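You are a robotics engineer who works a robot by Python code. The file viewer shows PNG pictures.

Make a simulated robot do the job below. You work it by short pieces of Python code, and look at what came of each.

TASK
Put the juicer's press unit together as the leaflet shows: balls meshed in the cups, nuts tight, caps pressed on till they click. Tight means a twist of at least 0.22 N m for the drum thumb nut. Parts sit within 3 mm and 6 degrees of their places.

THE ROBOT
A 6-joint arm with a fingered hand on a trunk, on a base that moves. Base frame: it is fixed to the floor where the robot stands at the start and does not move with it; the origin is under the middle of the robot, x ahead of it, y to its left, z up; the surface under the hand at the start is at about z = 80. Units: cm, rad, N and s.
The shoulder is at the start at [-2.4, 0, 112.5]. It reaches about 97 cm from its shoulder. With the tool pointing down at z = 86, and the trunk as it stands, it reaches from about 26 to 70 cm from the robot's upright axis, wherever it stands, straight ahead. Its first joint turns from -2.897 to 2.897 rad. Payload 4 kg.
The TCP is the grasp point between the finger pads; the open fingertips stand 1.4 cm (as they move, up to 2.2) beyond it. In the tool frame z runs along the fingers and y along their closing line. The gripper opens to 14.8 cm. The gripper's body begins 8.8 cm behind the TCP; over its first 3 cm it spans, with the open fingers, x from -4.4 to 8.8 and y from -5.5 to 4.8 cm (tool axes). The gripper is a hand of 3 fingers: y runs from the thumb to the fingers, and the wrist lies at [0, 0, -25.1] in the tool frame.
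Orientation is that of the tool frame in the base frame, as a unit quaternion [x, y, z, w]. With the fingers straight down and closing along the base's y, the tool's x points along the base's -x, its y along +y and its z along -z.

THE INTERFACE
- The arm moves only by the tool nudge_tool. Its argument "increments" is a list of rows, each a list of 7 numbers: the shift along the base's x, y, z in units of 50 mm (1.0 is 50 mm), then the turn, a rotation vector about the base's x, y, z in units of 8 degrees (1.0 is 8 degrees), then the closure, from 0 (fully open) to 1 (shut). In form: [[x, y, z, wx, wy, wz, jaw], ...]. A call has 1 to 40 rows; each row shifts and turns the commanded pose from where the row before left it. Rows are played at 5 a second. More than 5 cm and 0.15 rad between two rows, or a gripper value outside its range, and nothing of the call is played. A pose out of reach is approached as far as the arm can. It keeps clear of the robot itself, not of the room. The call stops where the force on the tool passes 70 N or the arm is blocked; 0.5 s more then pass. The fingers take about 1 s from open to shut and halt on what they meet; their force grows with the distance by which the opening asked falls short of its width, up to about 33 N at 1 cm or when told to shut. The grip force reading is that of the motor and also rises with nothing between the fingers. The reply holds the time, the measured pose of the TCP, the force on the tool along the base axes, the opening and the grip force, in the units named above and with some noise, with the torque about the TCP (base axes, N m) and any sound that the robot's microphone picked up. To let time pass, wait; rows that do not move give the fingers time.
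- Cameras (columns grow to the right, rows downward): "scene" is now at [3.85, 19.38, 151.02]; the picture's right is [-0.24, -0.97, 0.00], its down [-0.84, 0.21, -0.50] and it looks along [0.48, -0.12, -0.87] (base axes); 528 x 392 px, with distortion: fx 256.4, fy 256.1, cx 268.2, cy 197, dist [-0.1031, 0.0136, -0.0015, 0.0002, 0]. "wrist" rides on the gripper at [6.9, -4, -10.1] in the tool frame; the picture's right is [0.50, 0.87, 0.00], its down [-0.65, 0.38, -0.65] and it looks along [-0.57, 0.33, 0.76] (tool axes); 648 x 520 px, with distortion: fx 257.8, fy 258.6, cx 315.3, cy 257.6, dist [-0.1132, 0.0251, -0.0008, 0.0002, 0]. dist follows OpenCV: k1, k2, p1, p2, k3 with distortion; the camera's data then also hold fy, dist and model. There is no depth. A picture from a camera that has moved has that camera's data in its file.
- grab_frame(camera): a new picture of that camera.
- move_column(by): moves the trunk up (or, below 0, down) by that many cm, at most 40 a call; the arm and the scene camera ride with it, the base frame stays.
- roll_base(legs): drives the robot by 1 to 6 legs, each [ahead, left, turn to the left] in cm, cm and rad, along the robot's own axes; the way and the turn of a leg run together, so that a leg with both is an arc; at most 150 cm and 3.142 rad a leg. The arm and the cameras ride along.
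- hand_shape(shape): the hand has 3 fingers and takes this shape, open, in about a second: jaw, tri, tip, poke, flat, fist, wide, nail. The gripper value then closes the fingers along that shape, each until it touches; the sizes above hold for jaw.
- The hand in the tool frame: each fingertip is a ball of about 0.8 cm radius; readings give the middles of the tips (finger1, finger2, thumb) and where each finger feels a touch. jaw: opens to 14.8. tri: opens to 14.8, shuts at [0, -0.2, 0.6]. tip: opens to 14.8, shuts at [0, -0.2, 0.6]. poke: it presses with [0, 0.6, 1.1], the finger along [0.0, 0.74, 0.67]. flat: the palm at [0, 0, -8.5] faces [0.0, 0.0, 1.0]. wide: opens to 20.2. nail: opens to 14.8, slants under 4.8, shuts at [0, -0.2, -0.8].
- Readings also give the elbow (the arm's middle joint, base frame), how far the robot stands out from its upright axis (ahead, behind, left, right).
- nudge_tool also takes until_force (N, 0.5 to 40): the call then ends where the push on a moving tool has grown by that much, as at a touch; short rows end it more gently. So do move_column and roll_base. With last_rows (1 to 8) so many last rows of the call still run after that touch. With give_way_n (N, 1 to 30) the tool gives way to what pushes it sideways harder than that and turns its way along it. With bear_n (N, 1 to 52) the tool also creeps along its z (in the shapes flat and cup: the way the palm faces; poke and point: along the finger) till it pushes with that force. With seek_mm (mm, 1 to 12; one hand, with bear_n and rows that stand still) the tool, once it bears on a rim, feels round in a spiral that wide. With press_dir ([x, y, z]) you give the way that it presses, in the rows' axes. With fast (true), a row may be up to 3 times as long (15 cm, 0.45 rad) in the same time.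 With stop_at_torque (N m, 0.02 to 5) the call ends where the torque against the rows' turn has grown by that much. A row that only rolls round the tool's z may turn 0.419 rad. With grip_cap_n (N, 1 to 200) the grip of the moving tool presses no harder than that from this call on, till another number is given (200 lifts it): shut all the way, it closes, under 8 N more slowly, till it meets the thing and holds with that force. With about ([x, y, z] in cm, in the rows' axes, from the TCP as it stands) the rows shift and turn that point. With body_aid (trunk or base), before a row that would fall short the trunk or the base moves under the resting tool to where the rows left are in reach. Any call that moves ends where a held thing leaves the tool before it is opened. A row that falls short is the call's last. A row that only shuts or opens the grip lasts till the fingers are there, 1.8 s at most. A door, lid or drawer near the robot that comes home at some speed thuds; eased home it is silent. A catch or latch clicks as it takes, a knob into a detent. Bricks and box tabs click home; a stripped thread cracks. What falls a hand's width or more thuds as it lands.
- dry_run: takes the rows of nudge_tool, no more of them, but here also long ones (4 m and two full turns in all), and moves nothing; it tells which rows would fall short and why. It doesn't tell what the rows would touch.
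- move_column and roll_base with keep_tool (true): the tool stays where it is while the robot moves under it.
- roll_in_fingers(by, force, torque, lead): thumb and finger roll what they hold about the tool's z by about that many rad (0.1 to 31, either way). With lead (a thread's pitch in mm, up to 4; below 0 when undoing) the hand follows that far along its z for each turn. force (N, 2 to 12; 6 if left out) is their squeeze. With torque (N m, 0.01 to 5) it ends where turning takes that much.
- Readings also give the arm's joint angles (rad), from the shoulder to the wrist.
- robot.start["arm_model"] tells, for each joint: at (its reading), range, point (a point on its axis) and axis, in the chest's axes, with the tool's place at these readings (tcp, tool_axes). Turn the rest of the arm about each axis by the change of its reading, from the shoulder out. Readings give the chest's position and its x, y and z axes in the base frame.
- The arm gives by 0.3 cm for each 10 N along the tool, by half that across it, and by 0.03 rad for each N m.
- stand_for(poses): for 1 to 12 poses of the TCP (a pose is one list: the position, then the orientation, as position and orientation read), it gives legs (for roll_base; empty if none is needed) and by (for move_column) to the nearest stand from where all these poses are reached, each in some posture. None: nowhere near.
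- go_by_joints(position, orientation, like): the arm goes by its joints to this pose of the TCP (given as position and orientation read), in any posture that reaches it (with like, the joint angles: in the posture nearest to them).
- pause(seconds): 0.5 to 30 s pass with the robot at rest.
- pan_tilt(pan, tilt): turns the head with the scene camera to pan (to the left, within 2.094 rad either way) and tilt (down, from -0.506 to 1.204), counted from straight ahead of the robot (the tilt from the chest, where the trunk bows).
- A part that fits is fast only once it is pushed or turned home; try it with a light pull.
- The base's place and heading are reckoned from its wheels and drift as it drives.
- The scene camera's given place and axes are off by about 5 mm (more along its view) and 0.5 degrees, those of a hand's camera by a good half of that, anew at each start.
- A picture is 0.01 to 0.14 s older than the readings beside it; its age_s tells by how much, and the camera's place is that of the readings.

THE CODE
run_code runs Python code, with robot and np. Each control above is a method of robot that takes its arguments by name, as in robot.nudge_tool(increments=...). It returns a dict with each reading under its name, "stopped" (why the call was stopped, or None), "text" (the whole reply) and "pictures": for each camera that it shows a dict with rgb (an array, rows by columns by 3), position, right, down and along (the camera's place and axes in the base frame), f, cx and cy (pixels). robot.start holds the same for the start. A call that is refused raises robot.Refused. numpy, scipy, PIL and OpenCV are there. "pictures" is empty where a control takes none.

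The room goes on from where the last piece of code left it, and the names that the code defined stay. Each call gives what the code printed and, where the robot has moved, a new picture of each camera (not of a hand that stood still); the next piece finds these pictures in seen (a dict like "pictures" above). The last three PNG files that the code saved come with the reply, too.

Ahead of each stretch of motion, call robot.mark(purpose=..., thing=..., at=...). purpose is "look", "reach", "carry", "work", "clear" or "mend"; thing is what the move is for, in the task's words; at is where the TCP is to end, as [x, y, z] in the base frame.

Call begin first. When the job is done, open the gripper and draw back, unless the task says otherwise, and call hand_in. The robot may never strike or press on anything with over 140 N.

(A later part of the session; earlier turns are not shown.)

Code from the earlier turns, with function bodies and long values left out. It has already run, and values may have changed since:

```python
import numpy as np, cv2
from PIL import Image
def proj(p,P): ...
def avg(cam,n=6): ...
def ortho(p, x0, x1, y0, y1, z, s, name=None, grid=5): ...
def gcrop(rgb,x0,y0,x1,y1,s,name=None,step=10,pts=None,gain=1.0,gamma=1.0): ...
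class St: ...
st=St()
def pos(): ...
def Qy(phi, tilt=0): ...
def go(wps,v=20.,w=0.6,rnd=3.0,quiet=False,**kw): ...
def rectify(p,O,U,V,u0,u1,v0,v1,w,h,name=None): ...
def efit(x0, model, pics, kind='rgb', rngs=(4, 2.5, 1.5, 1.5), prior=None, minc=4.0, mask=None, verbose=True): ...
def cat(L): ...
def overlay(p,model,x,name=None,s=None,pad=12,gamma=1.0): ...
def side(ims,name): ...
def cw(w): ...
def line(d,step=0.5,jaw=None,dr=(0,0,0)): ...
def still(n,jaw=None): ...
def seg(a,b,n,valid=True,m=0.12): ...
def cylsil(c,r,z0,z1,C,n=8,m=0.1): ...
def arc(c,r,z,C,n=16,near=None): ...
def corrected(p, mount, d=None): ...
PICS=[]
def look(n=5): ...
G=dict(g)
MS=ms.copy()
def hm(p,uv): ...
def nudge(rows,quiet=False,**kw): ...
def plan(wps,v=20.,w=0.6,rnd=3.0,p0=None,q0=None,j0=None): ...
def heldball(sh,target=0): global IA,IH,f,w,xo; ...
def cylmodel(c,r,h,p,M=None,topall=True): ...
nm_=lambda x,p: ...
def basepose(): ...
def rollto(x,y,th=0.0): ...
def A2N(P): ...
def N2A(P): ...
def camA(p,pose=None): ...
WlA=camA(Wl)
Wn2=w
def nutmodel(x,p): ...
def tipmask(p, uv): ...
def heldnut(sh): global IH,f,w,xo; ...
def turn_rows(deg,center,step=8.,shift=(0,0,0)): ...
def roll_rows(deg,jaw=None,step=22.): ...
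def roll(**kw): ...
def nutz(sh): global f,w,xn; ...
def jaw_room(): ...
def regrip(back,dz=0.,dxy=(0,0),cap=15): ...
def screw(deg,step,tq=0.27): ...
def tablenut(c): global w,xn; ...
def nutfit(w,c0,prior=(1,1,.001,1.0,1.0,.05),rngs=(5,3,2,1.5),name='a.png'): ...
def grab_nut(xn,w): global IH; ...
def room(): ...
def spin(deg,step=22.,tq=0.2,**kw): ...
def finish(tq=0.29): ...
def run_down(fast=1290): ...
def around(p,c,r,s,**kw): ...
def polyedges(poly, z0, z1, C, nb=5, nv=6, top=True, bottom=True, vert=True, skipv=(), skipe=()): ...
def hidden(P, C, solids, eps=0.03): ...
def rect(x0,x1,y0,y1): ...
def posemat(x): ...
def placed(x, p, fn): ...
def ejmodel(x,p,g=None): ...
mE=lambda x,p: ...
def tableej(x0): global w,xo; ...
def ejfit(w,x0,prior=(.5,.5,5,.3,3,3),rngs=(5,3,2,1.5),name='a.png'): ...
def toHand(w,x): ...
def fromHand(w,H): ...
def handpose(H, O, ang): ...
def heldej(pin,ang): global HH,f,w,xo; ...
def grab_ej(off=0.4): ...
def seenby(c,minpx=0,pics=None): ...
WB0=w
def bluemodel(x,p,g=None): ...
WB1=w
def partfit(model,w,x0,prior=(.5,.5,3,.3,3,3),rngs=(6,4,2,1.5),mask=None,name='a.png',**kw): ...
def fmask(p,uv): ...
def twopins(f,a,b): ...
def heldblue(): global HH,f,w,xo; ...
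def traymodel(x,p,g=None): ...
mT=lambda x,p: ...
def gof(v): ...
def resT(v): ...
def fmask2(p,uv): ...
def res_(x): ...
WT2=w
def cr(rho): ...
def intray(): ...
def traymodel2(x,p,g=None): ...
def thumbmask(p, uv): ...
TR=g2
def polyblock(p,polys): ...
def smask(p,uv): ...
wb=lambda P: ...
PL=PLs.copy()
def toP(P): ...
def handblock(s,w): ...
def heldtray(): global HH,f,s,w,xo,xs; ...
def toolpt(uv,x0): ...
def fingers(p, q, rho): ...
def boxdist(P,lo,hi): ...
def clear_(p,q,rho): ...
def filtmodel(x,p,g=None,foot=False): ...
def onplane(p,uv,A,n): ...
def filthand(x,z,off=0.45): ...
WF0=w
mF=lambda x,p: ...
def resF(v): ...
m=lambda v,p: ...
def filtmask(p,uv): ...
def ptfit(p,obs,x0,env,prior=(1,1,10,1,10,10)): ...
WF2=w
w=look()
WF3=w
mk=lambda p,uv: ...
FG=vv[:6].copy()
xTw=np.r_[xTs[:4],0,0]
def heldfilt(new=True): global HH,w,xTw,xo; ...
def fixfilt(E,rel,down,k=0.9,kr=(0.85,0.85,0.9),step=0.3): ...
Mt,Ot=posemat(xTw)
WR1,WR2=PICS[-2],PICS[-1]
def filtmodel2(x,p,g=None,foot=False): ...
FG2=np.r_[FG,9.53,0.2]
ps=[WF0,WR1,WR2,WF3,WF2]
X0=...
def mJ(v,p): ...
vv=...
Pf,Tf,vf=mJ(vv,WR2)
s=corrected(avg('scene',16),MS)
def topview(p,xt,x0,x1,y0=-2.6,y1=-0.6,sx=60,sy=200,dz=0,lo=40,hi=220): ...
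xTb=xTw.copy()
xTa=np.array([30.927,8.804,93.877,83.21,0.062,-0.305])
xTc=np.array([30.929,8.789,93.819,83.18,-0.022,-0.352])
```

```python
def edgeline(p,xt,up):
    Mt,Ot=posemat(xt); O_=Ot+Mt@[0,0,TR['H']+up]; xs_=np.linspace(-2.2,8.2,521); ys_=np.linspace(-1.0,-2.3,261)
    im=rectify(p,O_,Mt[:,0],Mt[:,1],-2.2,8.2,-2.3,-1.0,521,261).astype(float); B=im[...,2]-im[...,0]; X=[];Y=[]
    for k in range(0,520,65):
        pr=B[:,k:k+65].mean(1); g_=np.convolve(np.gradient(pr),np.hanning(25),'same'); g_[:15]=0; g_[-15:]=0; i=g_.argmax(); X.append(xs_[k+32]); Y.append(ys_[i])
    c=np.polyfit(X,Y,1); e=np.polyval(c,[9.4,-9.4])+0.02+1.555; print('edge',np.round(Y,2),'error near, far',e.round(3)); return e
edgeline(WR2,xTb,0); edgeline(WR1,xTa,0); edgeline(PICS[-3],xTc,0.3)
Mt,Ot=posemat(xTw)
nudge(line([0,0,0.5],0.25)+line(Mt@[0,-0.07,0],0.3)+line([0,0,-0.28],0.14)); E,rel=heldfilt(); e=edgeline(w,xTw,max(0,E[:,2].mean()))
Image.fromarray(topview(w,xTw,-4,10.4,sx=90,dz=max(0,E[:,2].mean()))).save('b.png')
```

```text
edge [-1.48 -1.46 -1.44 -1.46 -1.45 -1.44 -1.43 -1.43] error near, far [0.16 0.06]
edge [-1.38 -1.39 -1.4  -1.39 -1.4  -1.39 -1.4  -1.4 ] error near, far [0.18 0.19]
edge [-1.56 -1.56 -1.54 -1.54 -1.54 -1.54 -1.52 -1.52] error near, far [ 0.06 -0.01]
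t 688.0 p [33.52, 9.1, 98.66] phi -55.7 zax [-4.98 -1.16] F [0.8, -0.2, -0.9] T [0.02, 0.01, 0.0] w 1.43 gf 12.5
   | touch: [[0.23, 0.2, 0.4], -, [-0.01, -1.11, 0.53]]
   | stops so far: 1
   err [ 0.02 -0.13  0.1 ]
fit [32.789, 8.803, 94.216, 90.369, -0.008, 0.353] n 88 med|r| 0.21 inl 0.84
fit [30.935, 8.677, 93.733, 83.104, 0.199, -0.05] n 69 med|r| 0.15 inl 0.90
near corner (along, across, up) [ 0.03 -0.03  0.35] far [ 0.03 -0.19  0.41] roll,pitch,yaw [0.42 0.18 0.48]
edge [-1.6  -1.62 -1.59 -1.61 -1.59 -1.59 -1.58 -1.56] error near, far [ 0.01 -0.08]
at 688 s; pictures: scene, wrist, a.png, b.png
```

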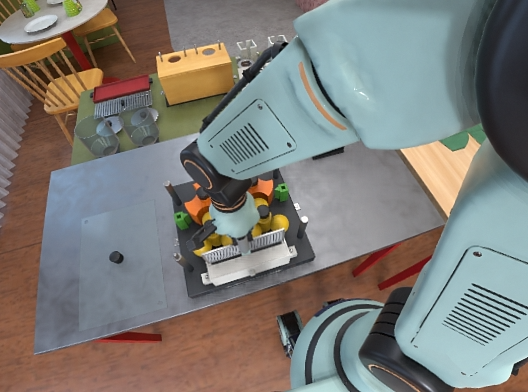

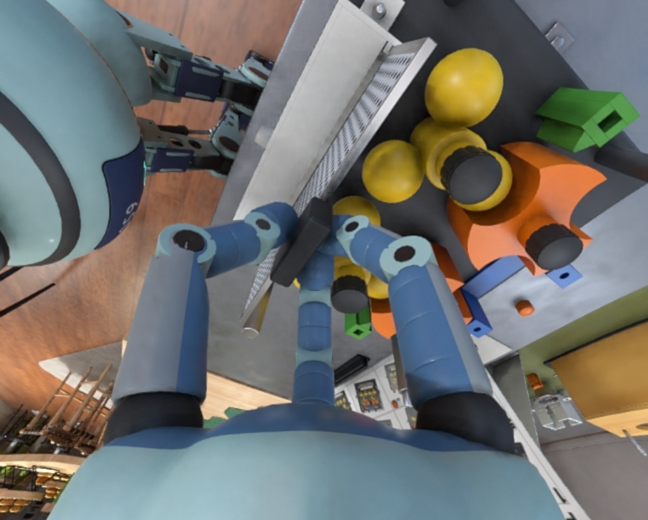

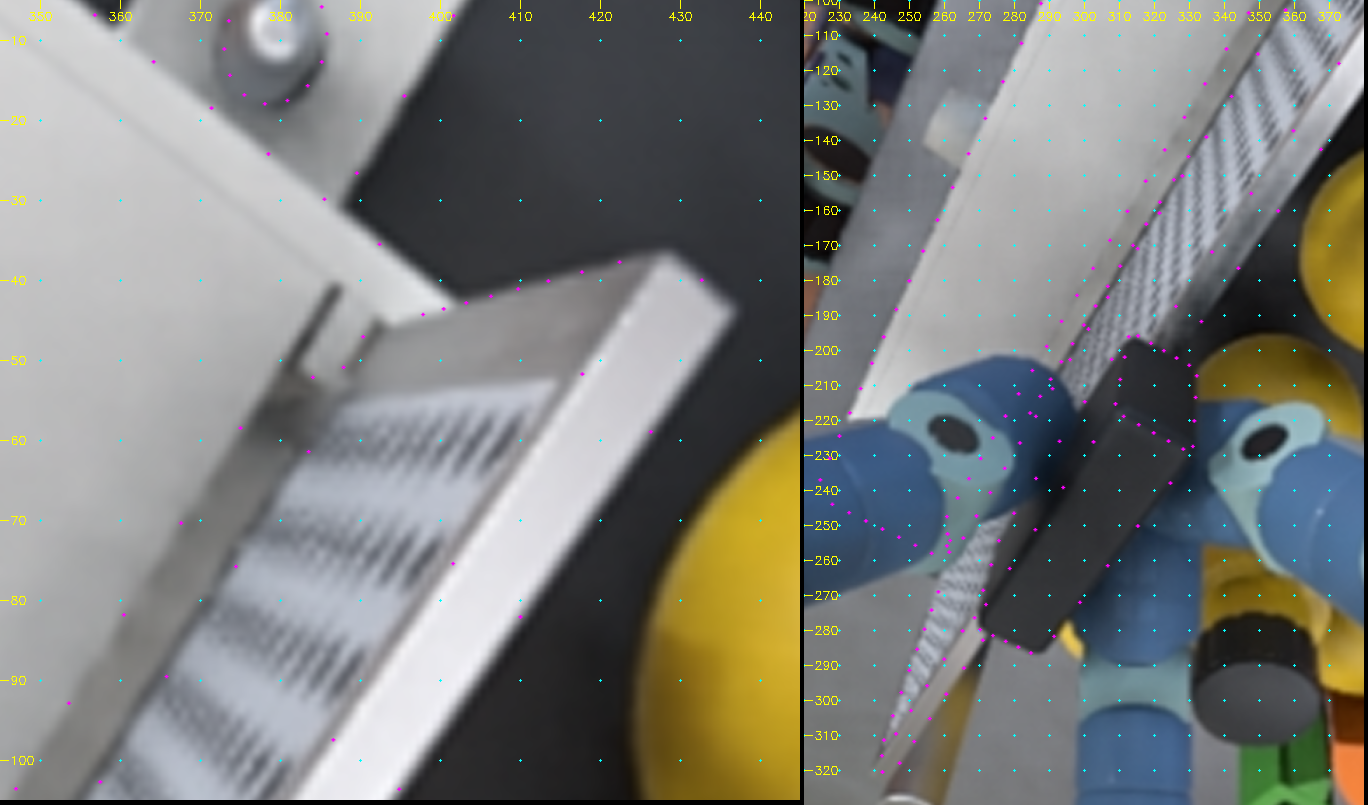

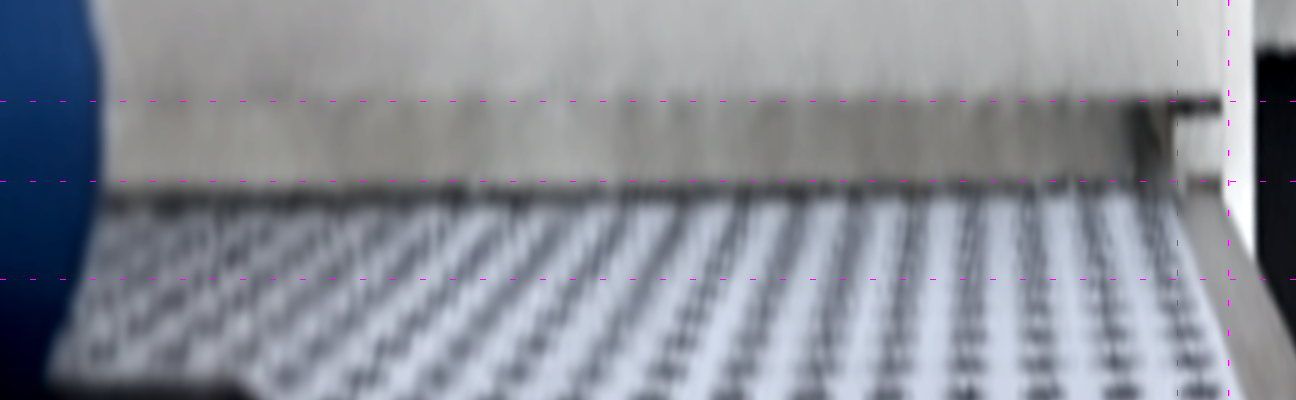

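```python
nudge(line([0,0,-0.24],0.12,dr=(0,0,-0.27)),until_force=4); E,rel=heldfilt(); e=edgeline(w,xTw,max(0,E[:,2].mean()))
Image.fromarray(topview(w,xTw,-4,10.4,sx=90,dz=max(0,E[:,2].mean()))).save('b.png')
```

```text
t 688.7 p [33.49, 9.15, 98.32] phi -56.1 zax [-4.98 -1.14] F [0.3, 0.8, -1.9] T [-0.01, 0.02, 0.02] w 1.43 gf 12.8
   | touch: [[0.23, 0.19, 0.39], -, [-0.04, -1.22, 0.51]]
   | stops so far: 1
   err [-0.01 -0.08 -0.  ]
fit [32.761, 8.838, 93.725, 90.042, -0.212, 0.323] n 90 med|r| 0.22 inl 0.74
fit [30.967, 8.805, 93.715, 83.208, -0.134, -0.273] n 60 med|r| 0.15 inl 0.87
near corner (along, across, up) [-0.1  -0.07 -0.07] far [-0.1  -0.07 -0.06] roll,pitch,yaw [0.6  0.04 0.01]
edge [-1.58 -1.59 -1.58 -1.57 -1.58 -1.59 -1.58 -1.6 ] error near, far [-0.02  0.  ]
at 689 s; pictures: scene, wrist, a.png, b.png
```

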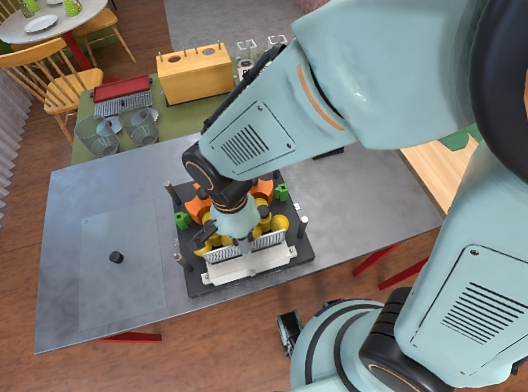

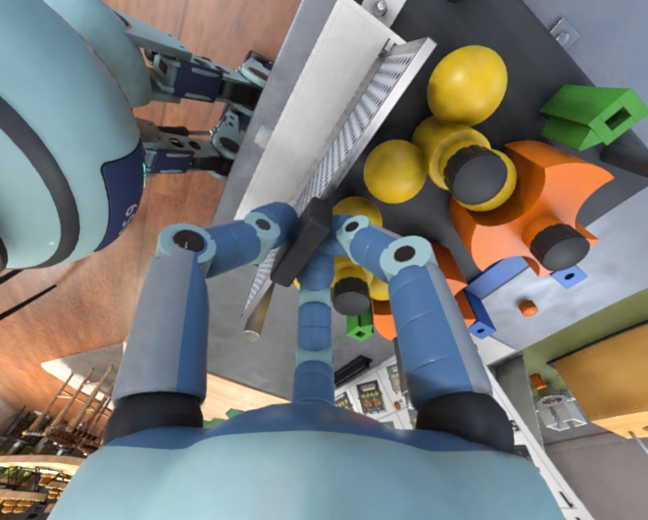

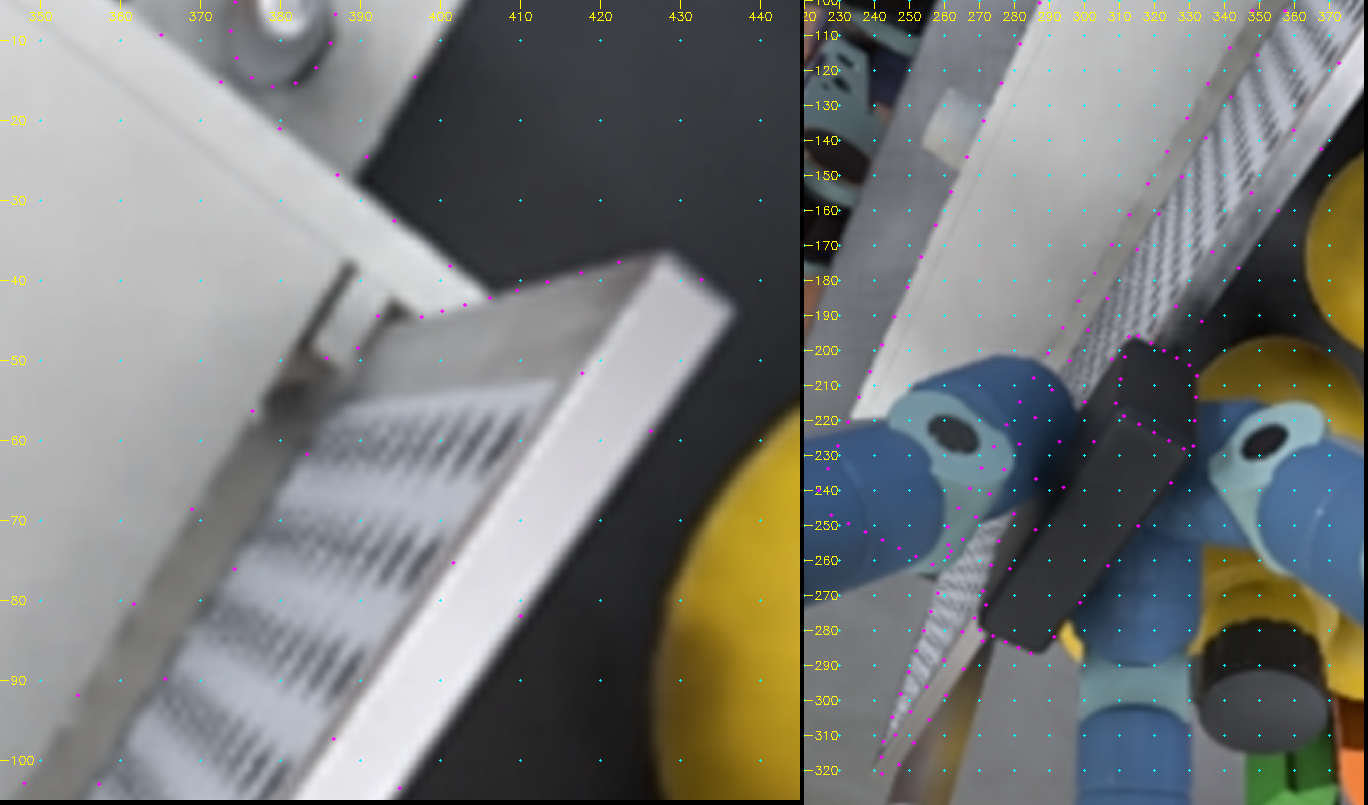

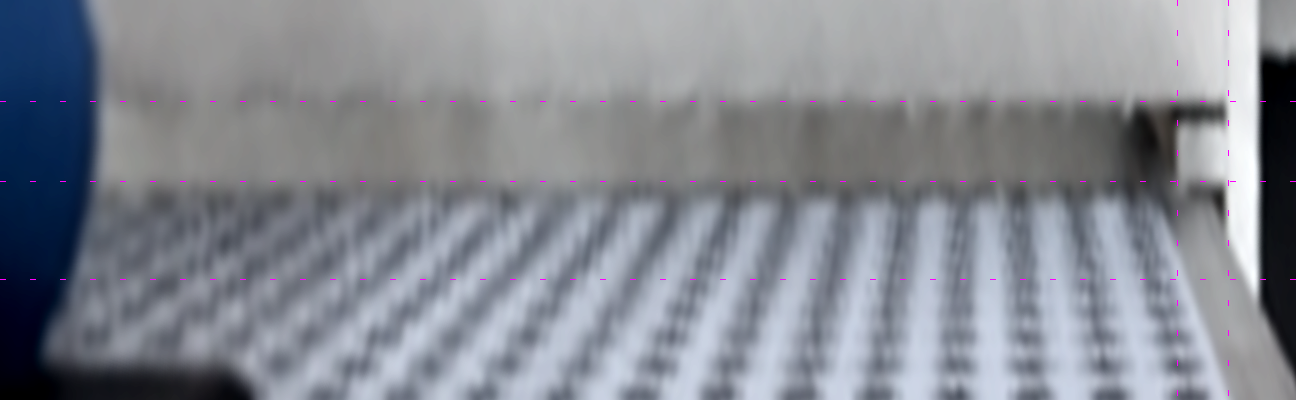

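```python
Mt,Ot=posemat(xTw)
nudge(line(Mt@[0.06,0,0],0.3)+line([0,0,-1.0],0.125),until_force=4); E,rel=heldfilt()
```

```text
t 690.9 p [33.43, 9.18, 97.33] phi -56.1 zax [-4.99 -1.15] F [-1.0, 0.1, -0.6] T [-0.01, -0.03, 0.01] w 1.43 gf 12.7
   | touch: [[0.07, 0.29, 0.46], -, [-0.03, -1.2, 0.51]]
   | stops so far: 1
   err [-0.06 -0.11  0.01]
fit [32.677, 8.963, 93.778, 89.047, 0.64, 0.571] n 85 med|r| 0.26 inl 0.76
fit [30.869, 8.76, 93.809, 83.286, -0.013, -0.331] n 55 med|r| 0.14 inl 0.85
near corner (along, across, up) [ 0.08 -0.1  -1.02] far [ 0.08 -0.09 -1.25] roll,pitch,yaw [ 0.86 -0.71 -0.03]
at 691 s; pictures: scene, wrist, a.png
```

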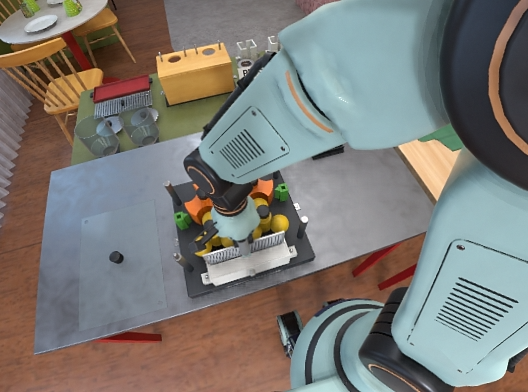

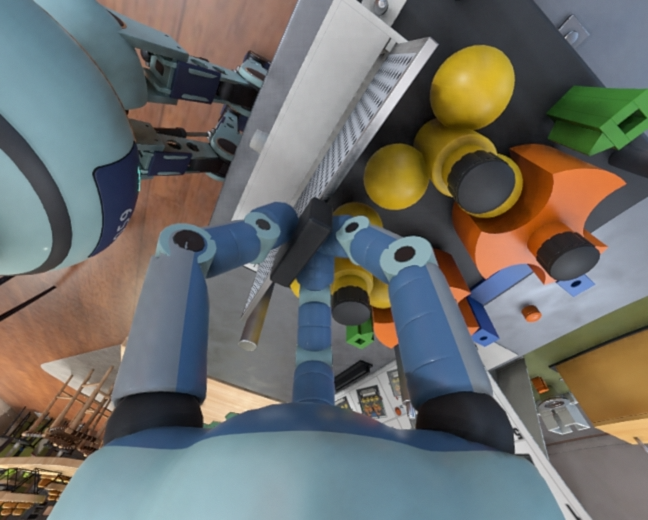

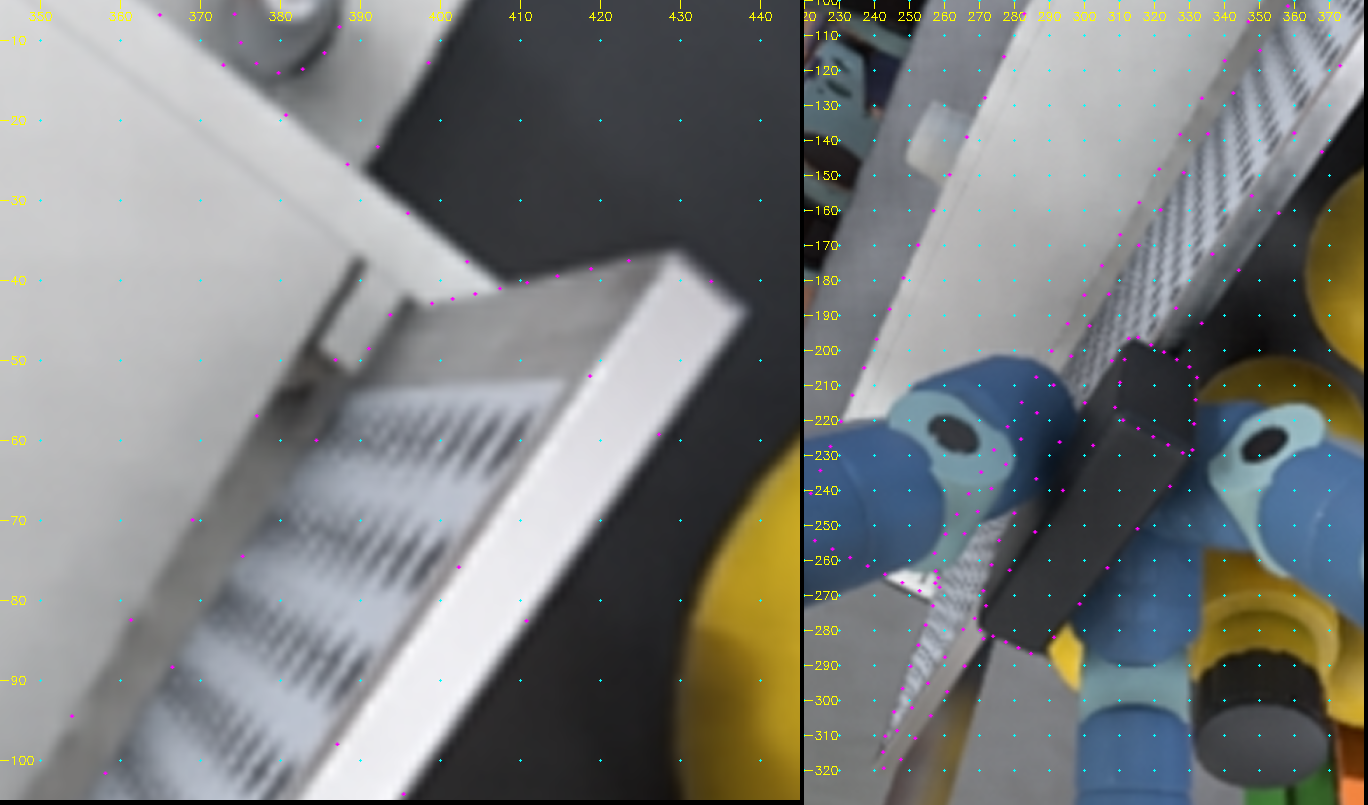

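```python
nudge(line([-0.08,0,-4.9],0.42)+line([0,0,-1.05],0.15),until_force=6); E,rel=heldfilt(); WF5=w
```

```text
t 695.5 p [33.29, 9.25, 91.79] phi -56.1 zax [-4.99 -1.15] F [0.3, 0.2, -0.3] T [-0.01, 0.04, 0.01] w 1.48 gf 13.4
   | touch: [[0.12, 0.21, 0.34], -, [-0.02, -1.39, 0.55]]
   | stops so far: 1
   | stopped in row 20: the force on the tool changed by as much as was asked; the commanded pose now lies on the row's line, as far along as the tool got
   err [-0.12 -0.04  0.  ]
fit [32.725, 9.036, 94.052, 83.452, 0.84, -0.88] n 81 med|r| 0.23 inl 0.78
fit [30.803, 8.815, 93.941, 83.348, -0.066, -0.018] n 51 med|r| 0.07 inl 0.98
near corner (along, across, up) [ 0.09 -0.16 -6.64] far [ 0.09 -0.2  -6.92] roll,pitch,yaw [-0.92 -0.84  0.11]
at 695 s; pictures: scene, wrist, a.png
```

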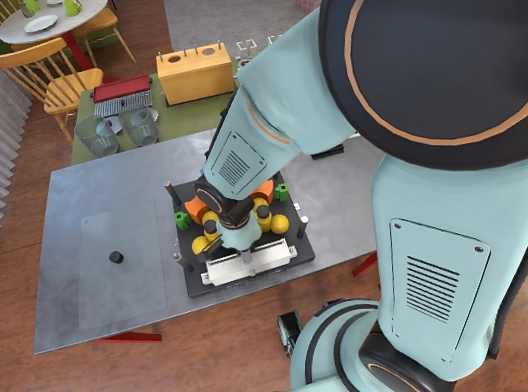

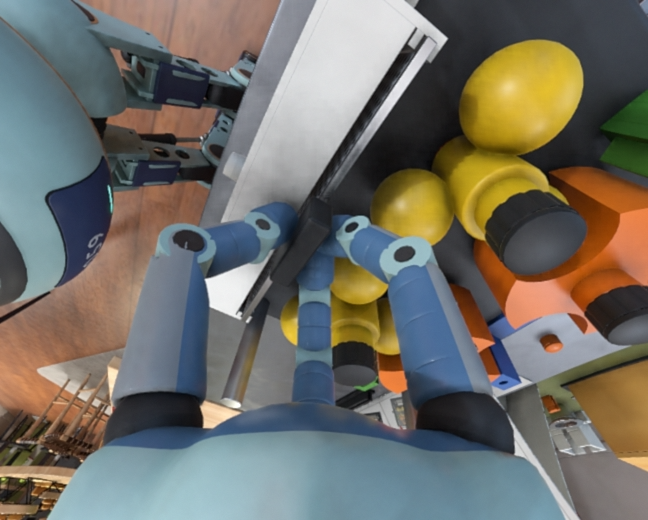

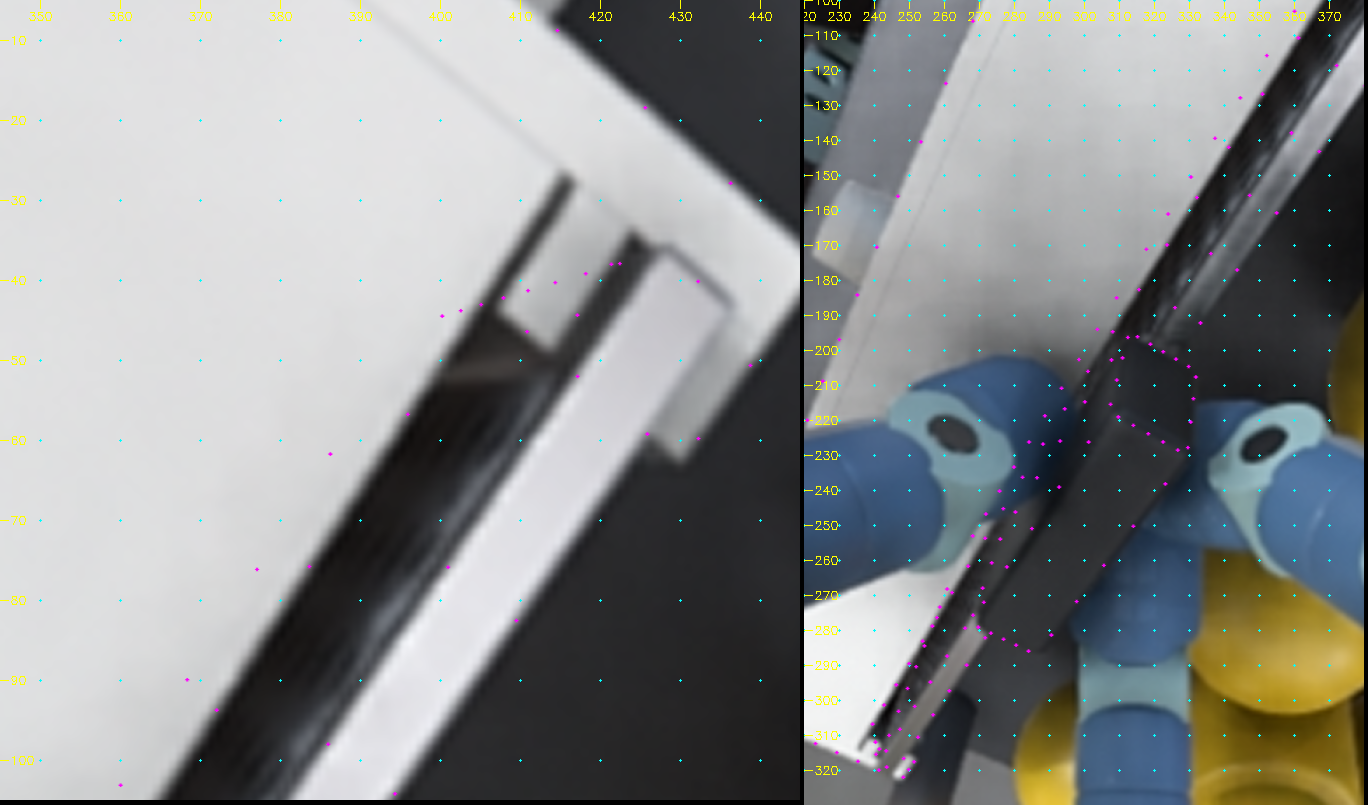

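```python
s=corrected(avg('scene',16),MS); SC1=s
im=ortho(s,20,64,28,64,80.3,22); im=np.clip((im.astype(float)-80)*2.5,0,255).astype(np.uint8); Image.fromarray(im).save('a.png')
side([gcrop(WB0['rgb'],460,120,530,185,8),gcrop(WB1['rgb'],495,240,575,310,7.5),gcrop(WlA['rgb'],235,120,300,180,8)],'b.png')
side([gcrop(WT2['rgb'],160,125,240,200,8,gamma=1.5),gcrop(Wn2['rgb'],320,100,400,180,8)],'c.png')
```

```text
at 695 s; pictures: a.png, b.png, c.png
```

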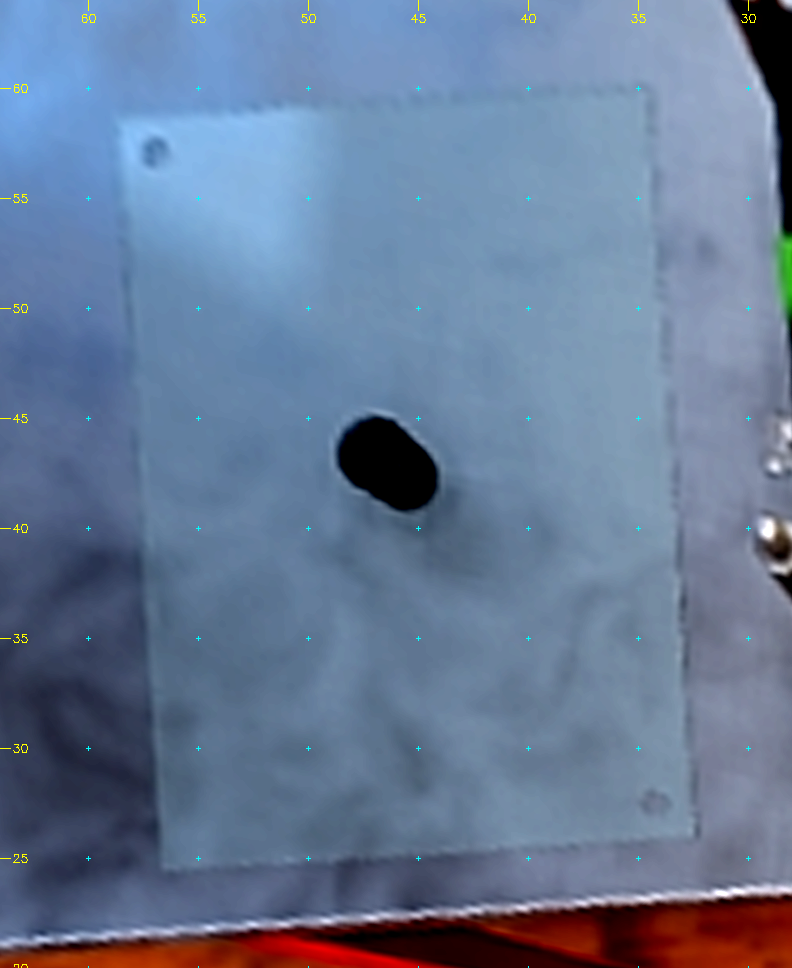

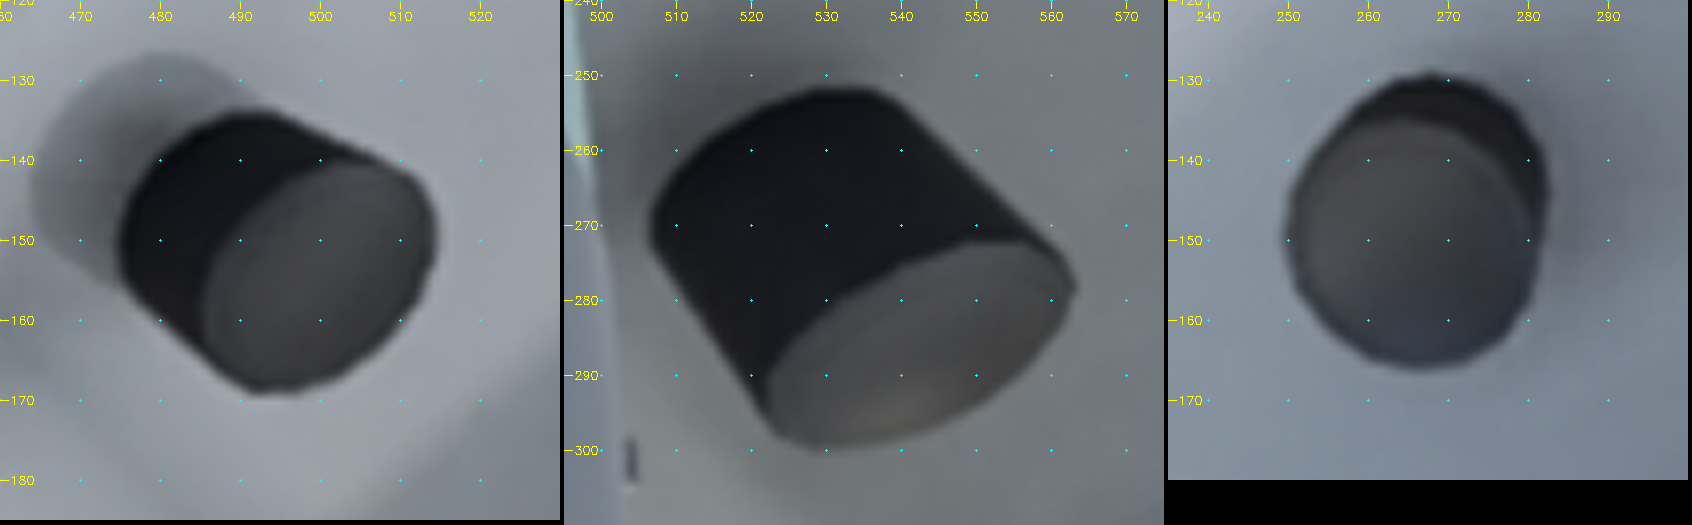

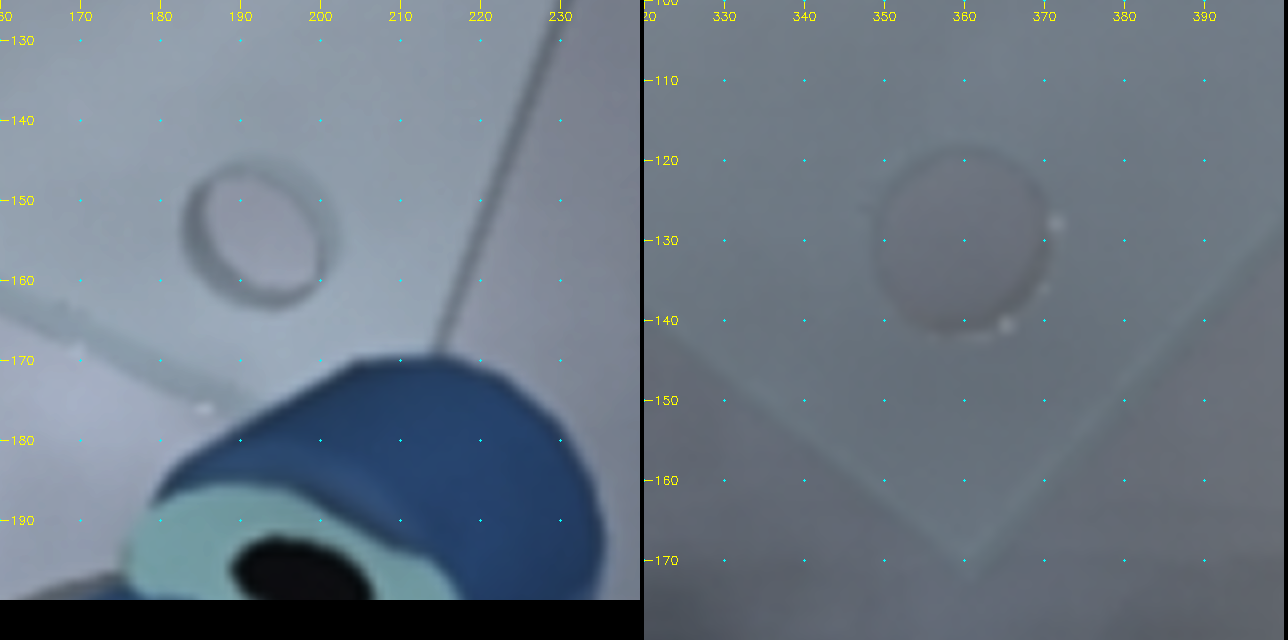

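```python
CG=np.array([17.05,12.1,0.4,0.6,1.5,2.4]); HX,HY=G['yp'],0.5*(G['xpr']-G['xpf'])
def covermodel(x,p,g=None,parts='ekh'):
    a,b,t,rh,rk,hk=CG if g is None else g
    def fn(C):
        L=[]
        if 'e' in parts:
            Q=rect(-a,a,-b,b)
            for i in range(4):
                A,B=np.array(Q[i]),np.array(Q[(i+1)%4]); N=np.array([B[1]-A[1],A[0]-B[0]]); z=0 if N@(C[:2]-A)>0 else t; L.append(seg([*A,z],[*B,z],30,m=0.02))
        if 'h' in parts:
            for s in (1,-1): L.append(arc([s*HX,s*HY],rh,t/2,C,16))
        if 'k' in parts: L+=[arc([0,0],rk,t,C,24,0.1),arc([0,0],rk,t+hk,C,32)]+cylsil([0,0],rk,t,t+hk,C,4,0.15)
        P,T,v=cat(L); return P,T,v
    return placed(x,p,fn)
m=lambda v,p: covermodel(np.r_[v[:4],0,0],p,v[4:])
v=efit([42.3,45.6,3.2,79.95,*CG],m,[SC1],rngs=(2,1.5,1.2),prior=[.5,.5,1,.02,.2,.2,.02,.02,.1,.3],minc=2); xC=np.r_[v[:4],0,0]; CG[:2]=v[4:6]
mk_=lambda v,p: covermodel([v[0],v[1],3.2,79.8 if p is WB1 else 79.95,0,0],p,np.r_[CG[:4],v[2:]],'k')
v2=efit([42.3,45.8,1.5,2.4],mk_,[WB0,WB1],rngs=(5,3,2,1.5),prior=[1,1,.2,.4]); CG[4:]=v2[2:]
phiC=xC[2]+np.degrees(np.arctan2(HY,HX))-90; T=np.r_[xC[:2],85.5]; q=Qy(phiC); print(phiC)
robot.mark(purpose='clear',thing='filter',at=(st.pc+[0,0,6]).tolist())
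rows=still(1,cw(3.6))+plan([(st.pc+[0.3,0.1,4.5],None,cw(4.2)),([36,18,99.5],q,cw(5.3)),([39,31,99],q),(np.r_[T[:2]+[-0.5,-2],90],q),(np.r_[T[:2],87.5],q),(T,q)],v=20,w=0.7,rnd=2,j0=cw(3.6))
print(len(rows),robot.dry_run(increments=rows)['text'][:100])
robot.mark(purpose='reach',thing='clear cover, by its knob',at=[T[0],T[1],82.3])
nudge(rows); w=look(); WC0=w
xo=partfit(lambda x,p: covermodel(x,p,parts='k'),w,xC,mask=hm,rngs=(8,4,2,1.5),prior=(1,1,.01,.2,.01,.01),name='b.png'); print(np.r_[xo[:2],xo[3]]-w['tcp'])
Pc,Tc,vc=covermodel(xo,w); gcrop(w['rgb'],0,0,648,400,2,'a.png',pts=proj(w,Pc[vc]),step=50);
```

```text
fit [42.338, 45.665, 3.495, 79.95, 17.086, 11.969, 0.402, 0.632, 1.552, 2.403] n 203 med|r| 0.24 inl 0.88
fit [42.809, 45.87, 1.533, 2.467] n 98 med|r| 0.32 inl 0.76
-52.375752943499506
16 every row is in reach
fingertips at the last pose, as now bent (base frame): [[42.7, 46.0, 85.0], [4
t 700.1 p [42.13, 45.69, 85.48] phi -52.3 zax [0.23 0.26] F [0.6, -0.1, -0.3] T [0.05, 0.03, 0.0] w 5.54 gf 0.0
   | stops so far: 1
   err [-0.21  0.03 -0.02]
fit [42.305, 45.679, 3.495, 79.846, -0.001, -0.001] n 48 med|r| 0.30 inl 0.71
[ 0.17 -0.01 -5.63]
at 700 s; pictures: scene, wrist, b.png, a.png
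```

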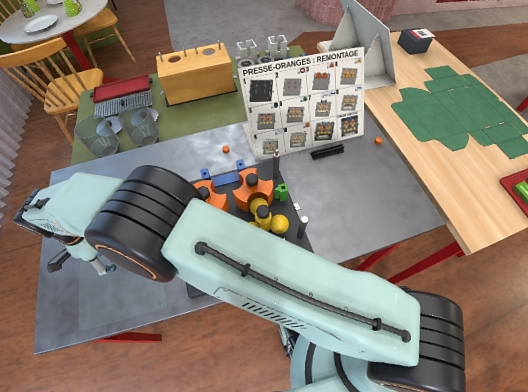

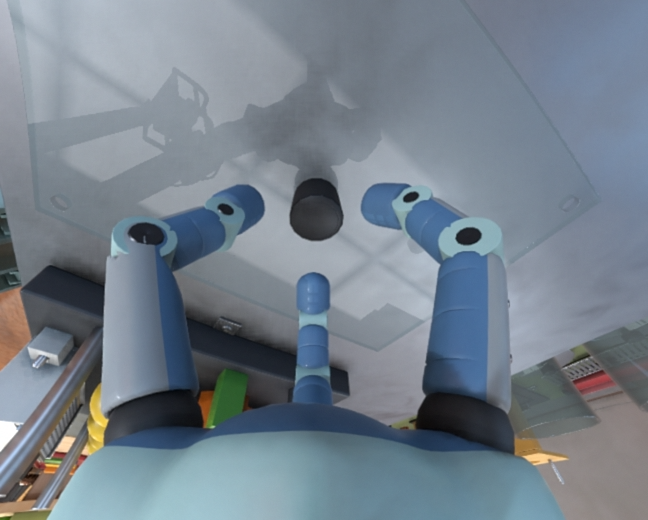

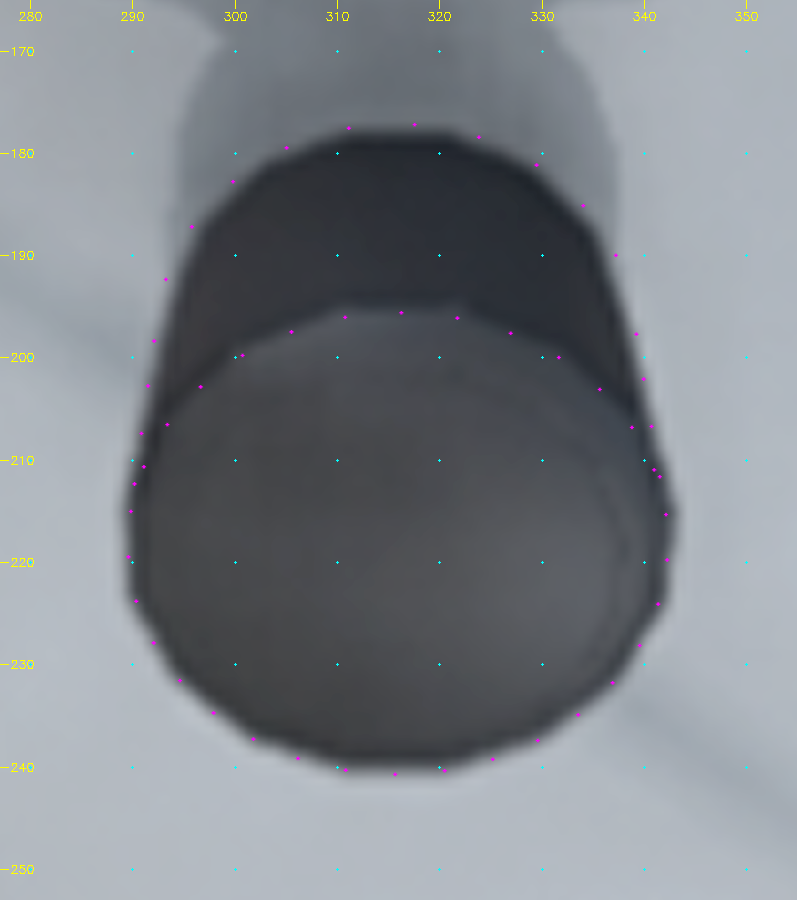

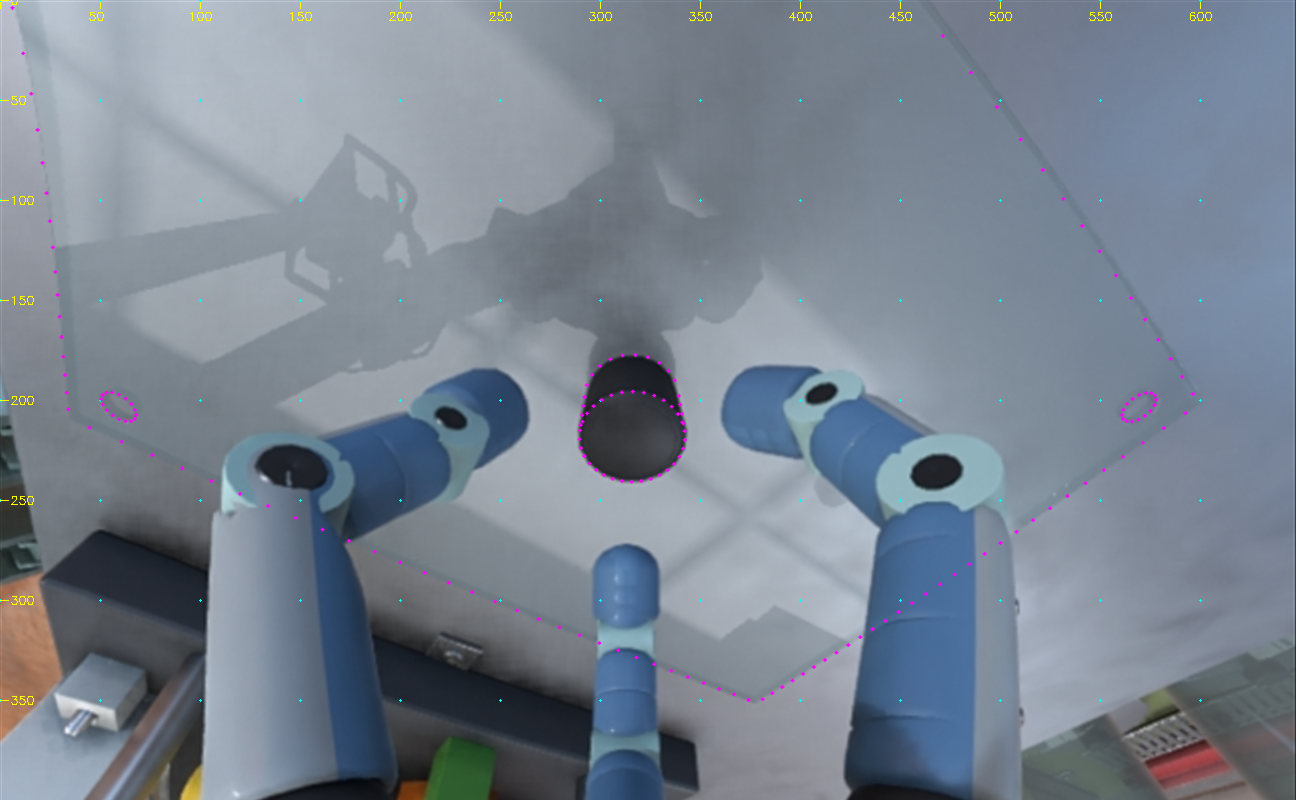

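```python
import inspect
print(pos(), st.pc, st.jaw, xo, PL)
```

```text
[42.13 45.69 85.48] [42.34 45.66 85.5 ] 0.6243421052631578 [42.3  45.68  3.49 79.85 -0.   -0.  ] [46.    9.72  4.04]
at 700 s; pictures: none, as the robot has not moved
```

```python
overlay(w,covermodel,xo,'a.png',gamma=0.8)
sc=robot.grab_frame(camera='scene')
from PIL import Image
k=sc['pictures']['scene']['rgb'] if 'pictures' in sc else sc['rgb']
Image.fromarray(k).resize((1056,784),Image.LANCZOS).save('s.png')
```

```text
at 700 s; pictures: a.png, s.png
```

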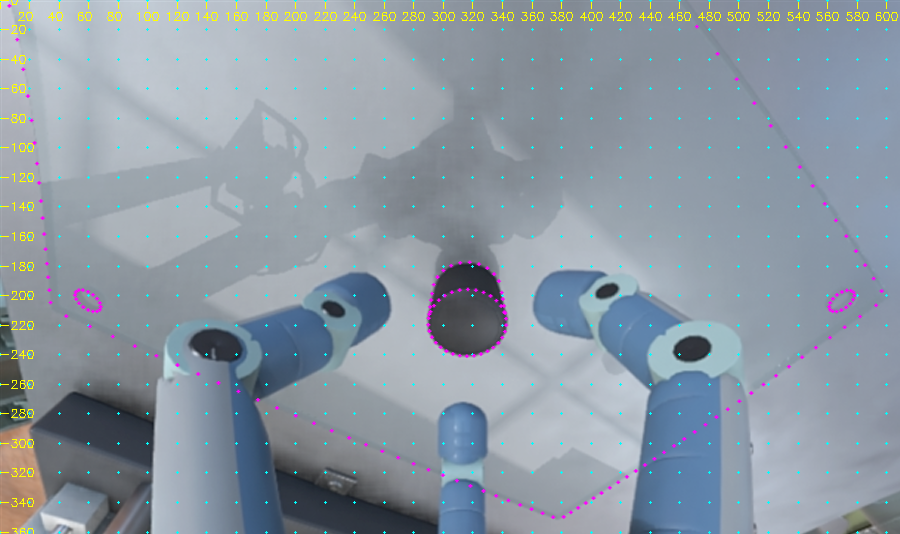

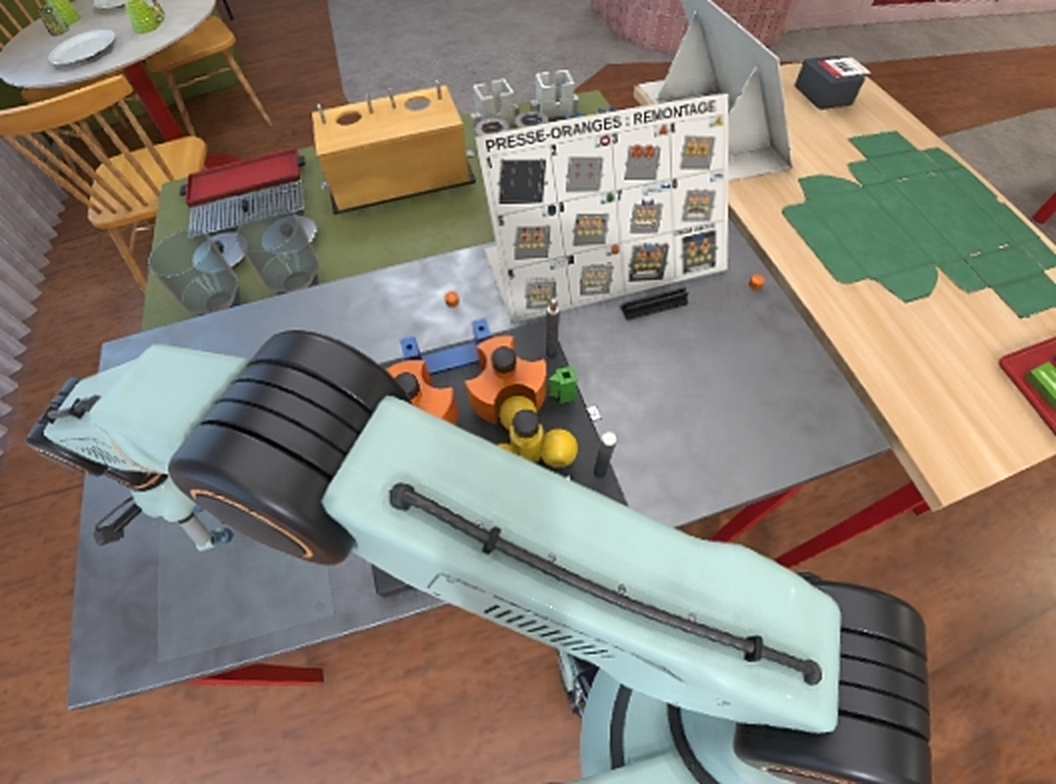

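```python
robot.mark(purpose='reach',thing='clear cover, by its knob',at=[42.3,45.68,82.3])
go([(st.pc+[0.15,0,-1.5],None),(st.pc+[0.15,0,-3.25],None,cw(4.4))],v=7,rnd=0.4)
nudge(still(3,1.0),grip_cap_n=20)
print(st.r['fingertips'])
robot.mark(purpose='carry',thing='clear cover',at=[45.4,9.7,96.8])
go([(st.pc+[0,0,3.0],None)],v=6)
w=look(5); WC1=w
xo=partfit(covermodel,w,[w['tcp'][0],w['tcp'][1],3.5,w['tcp'][2]-2.35,0,0],prior=(.5,.5,3,.3,3,3))
print(xo, xo[:2]-w['tcp'][:2], xo[3]-w['tcp'][2])
```

```text
t 701.6 p [42.36, 45.67, 82.26] phi -52.3 zax [0.38 0.43] F [-0.5, 0.1, -0.3] T [0.02, -0.02, 0.0] w 4.56 gf 0.1
   | stops so far: 1
   err [-0.13  0.01  0.01]
t 703.1 p [42.33, 45.67, 82.21] phi -52.1 zax [0.14 0.33] F [-1.0, 0.4, 0.3] T [0.0, 0.02, -0.01] w 2.38 gf 14.6
   | mean force: [-0.16, 0.17, 0.22]
   | touch: [[1.43, 0.77, 0.61], [-1.24, 0.82, 0.55], [-0.03, -1.54, 0.6]]
   | stops so far: 1
   err [-0.16  0.01 -0.04]
[[1.91, 1.1, 0.56], [-1.62, 0.95, 0.67], [-0.03, -1.93, 0.56]]
t 704.5 p [42.38, 45.5, 85.27] phi -52.1 zax [0.14 0.33] F [0.2, -0.1, -5.3] T [0.02, 0.01, 0.01] w 2.42 gf 20.2
   | touch: [[1.41, 0.92, 0.62], [-1.19, 0.81, 0.54], [0.04, -1.38, 0.58]]
   | stops so far: 1
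   err [-0.11 -0.16  0.02]
fit [42.374, 45.628, 4.023, 82.946, -0.344, 0.392] n 106 med|r| 0.28 inl 0.64
[42.37 45.63  4.02 82.95 -0.34  0.39] [-0.01  0.13] -2.323754048912292
at 705 s; pictures: scene, wrist, a.png
```

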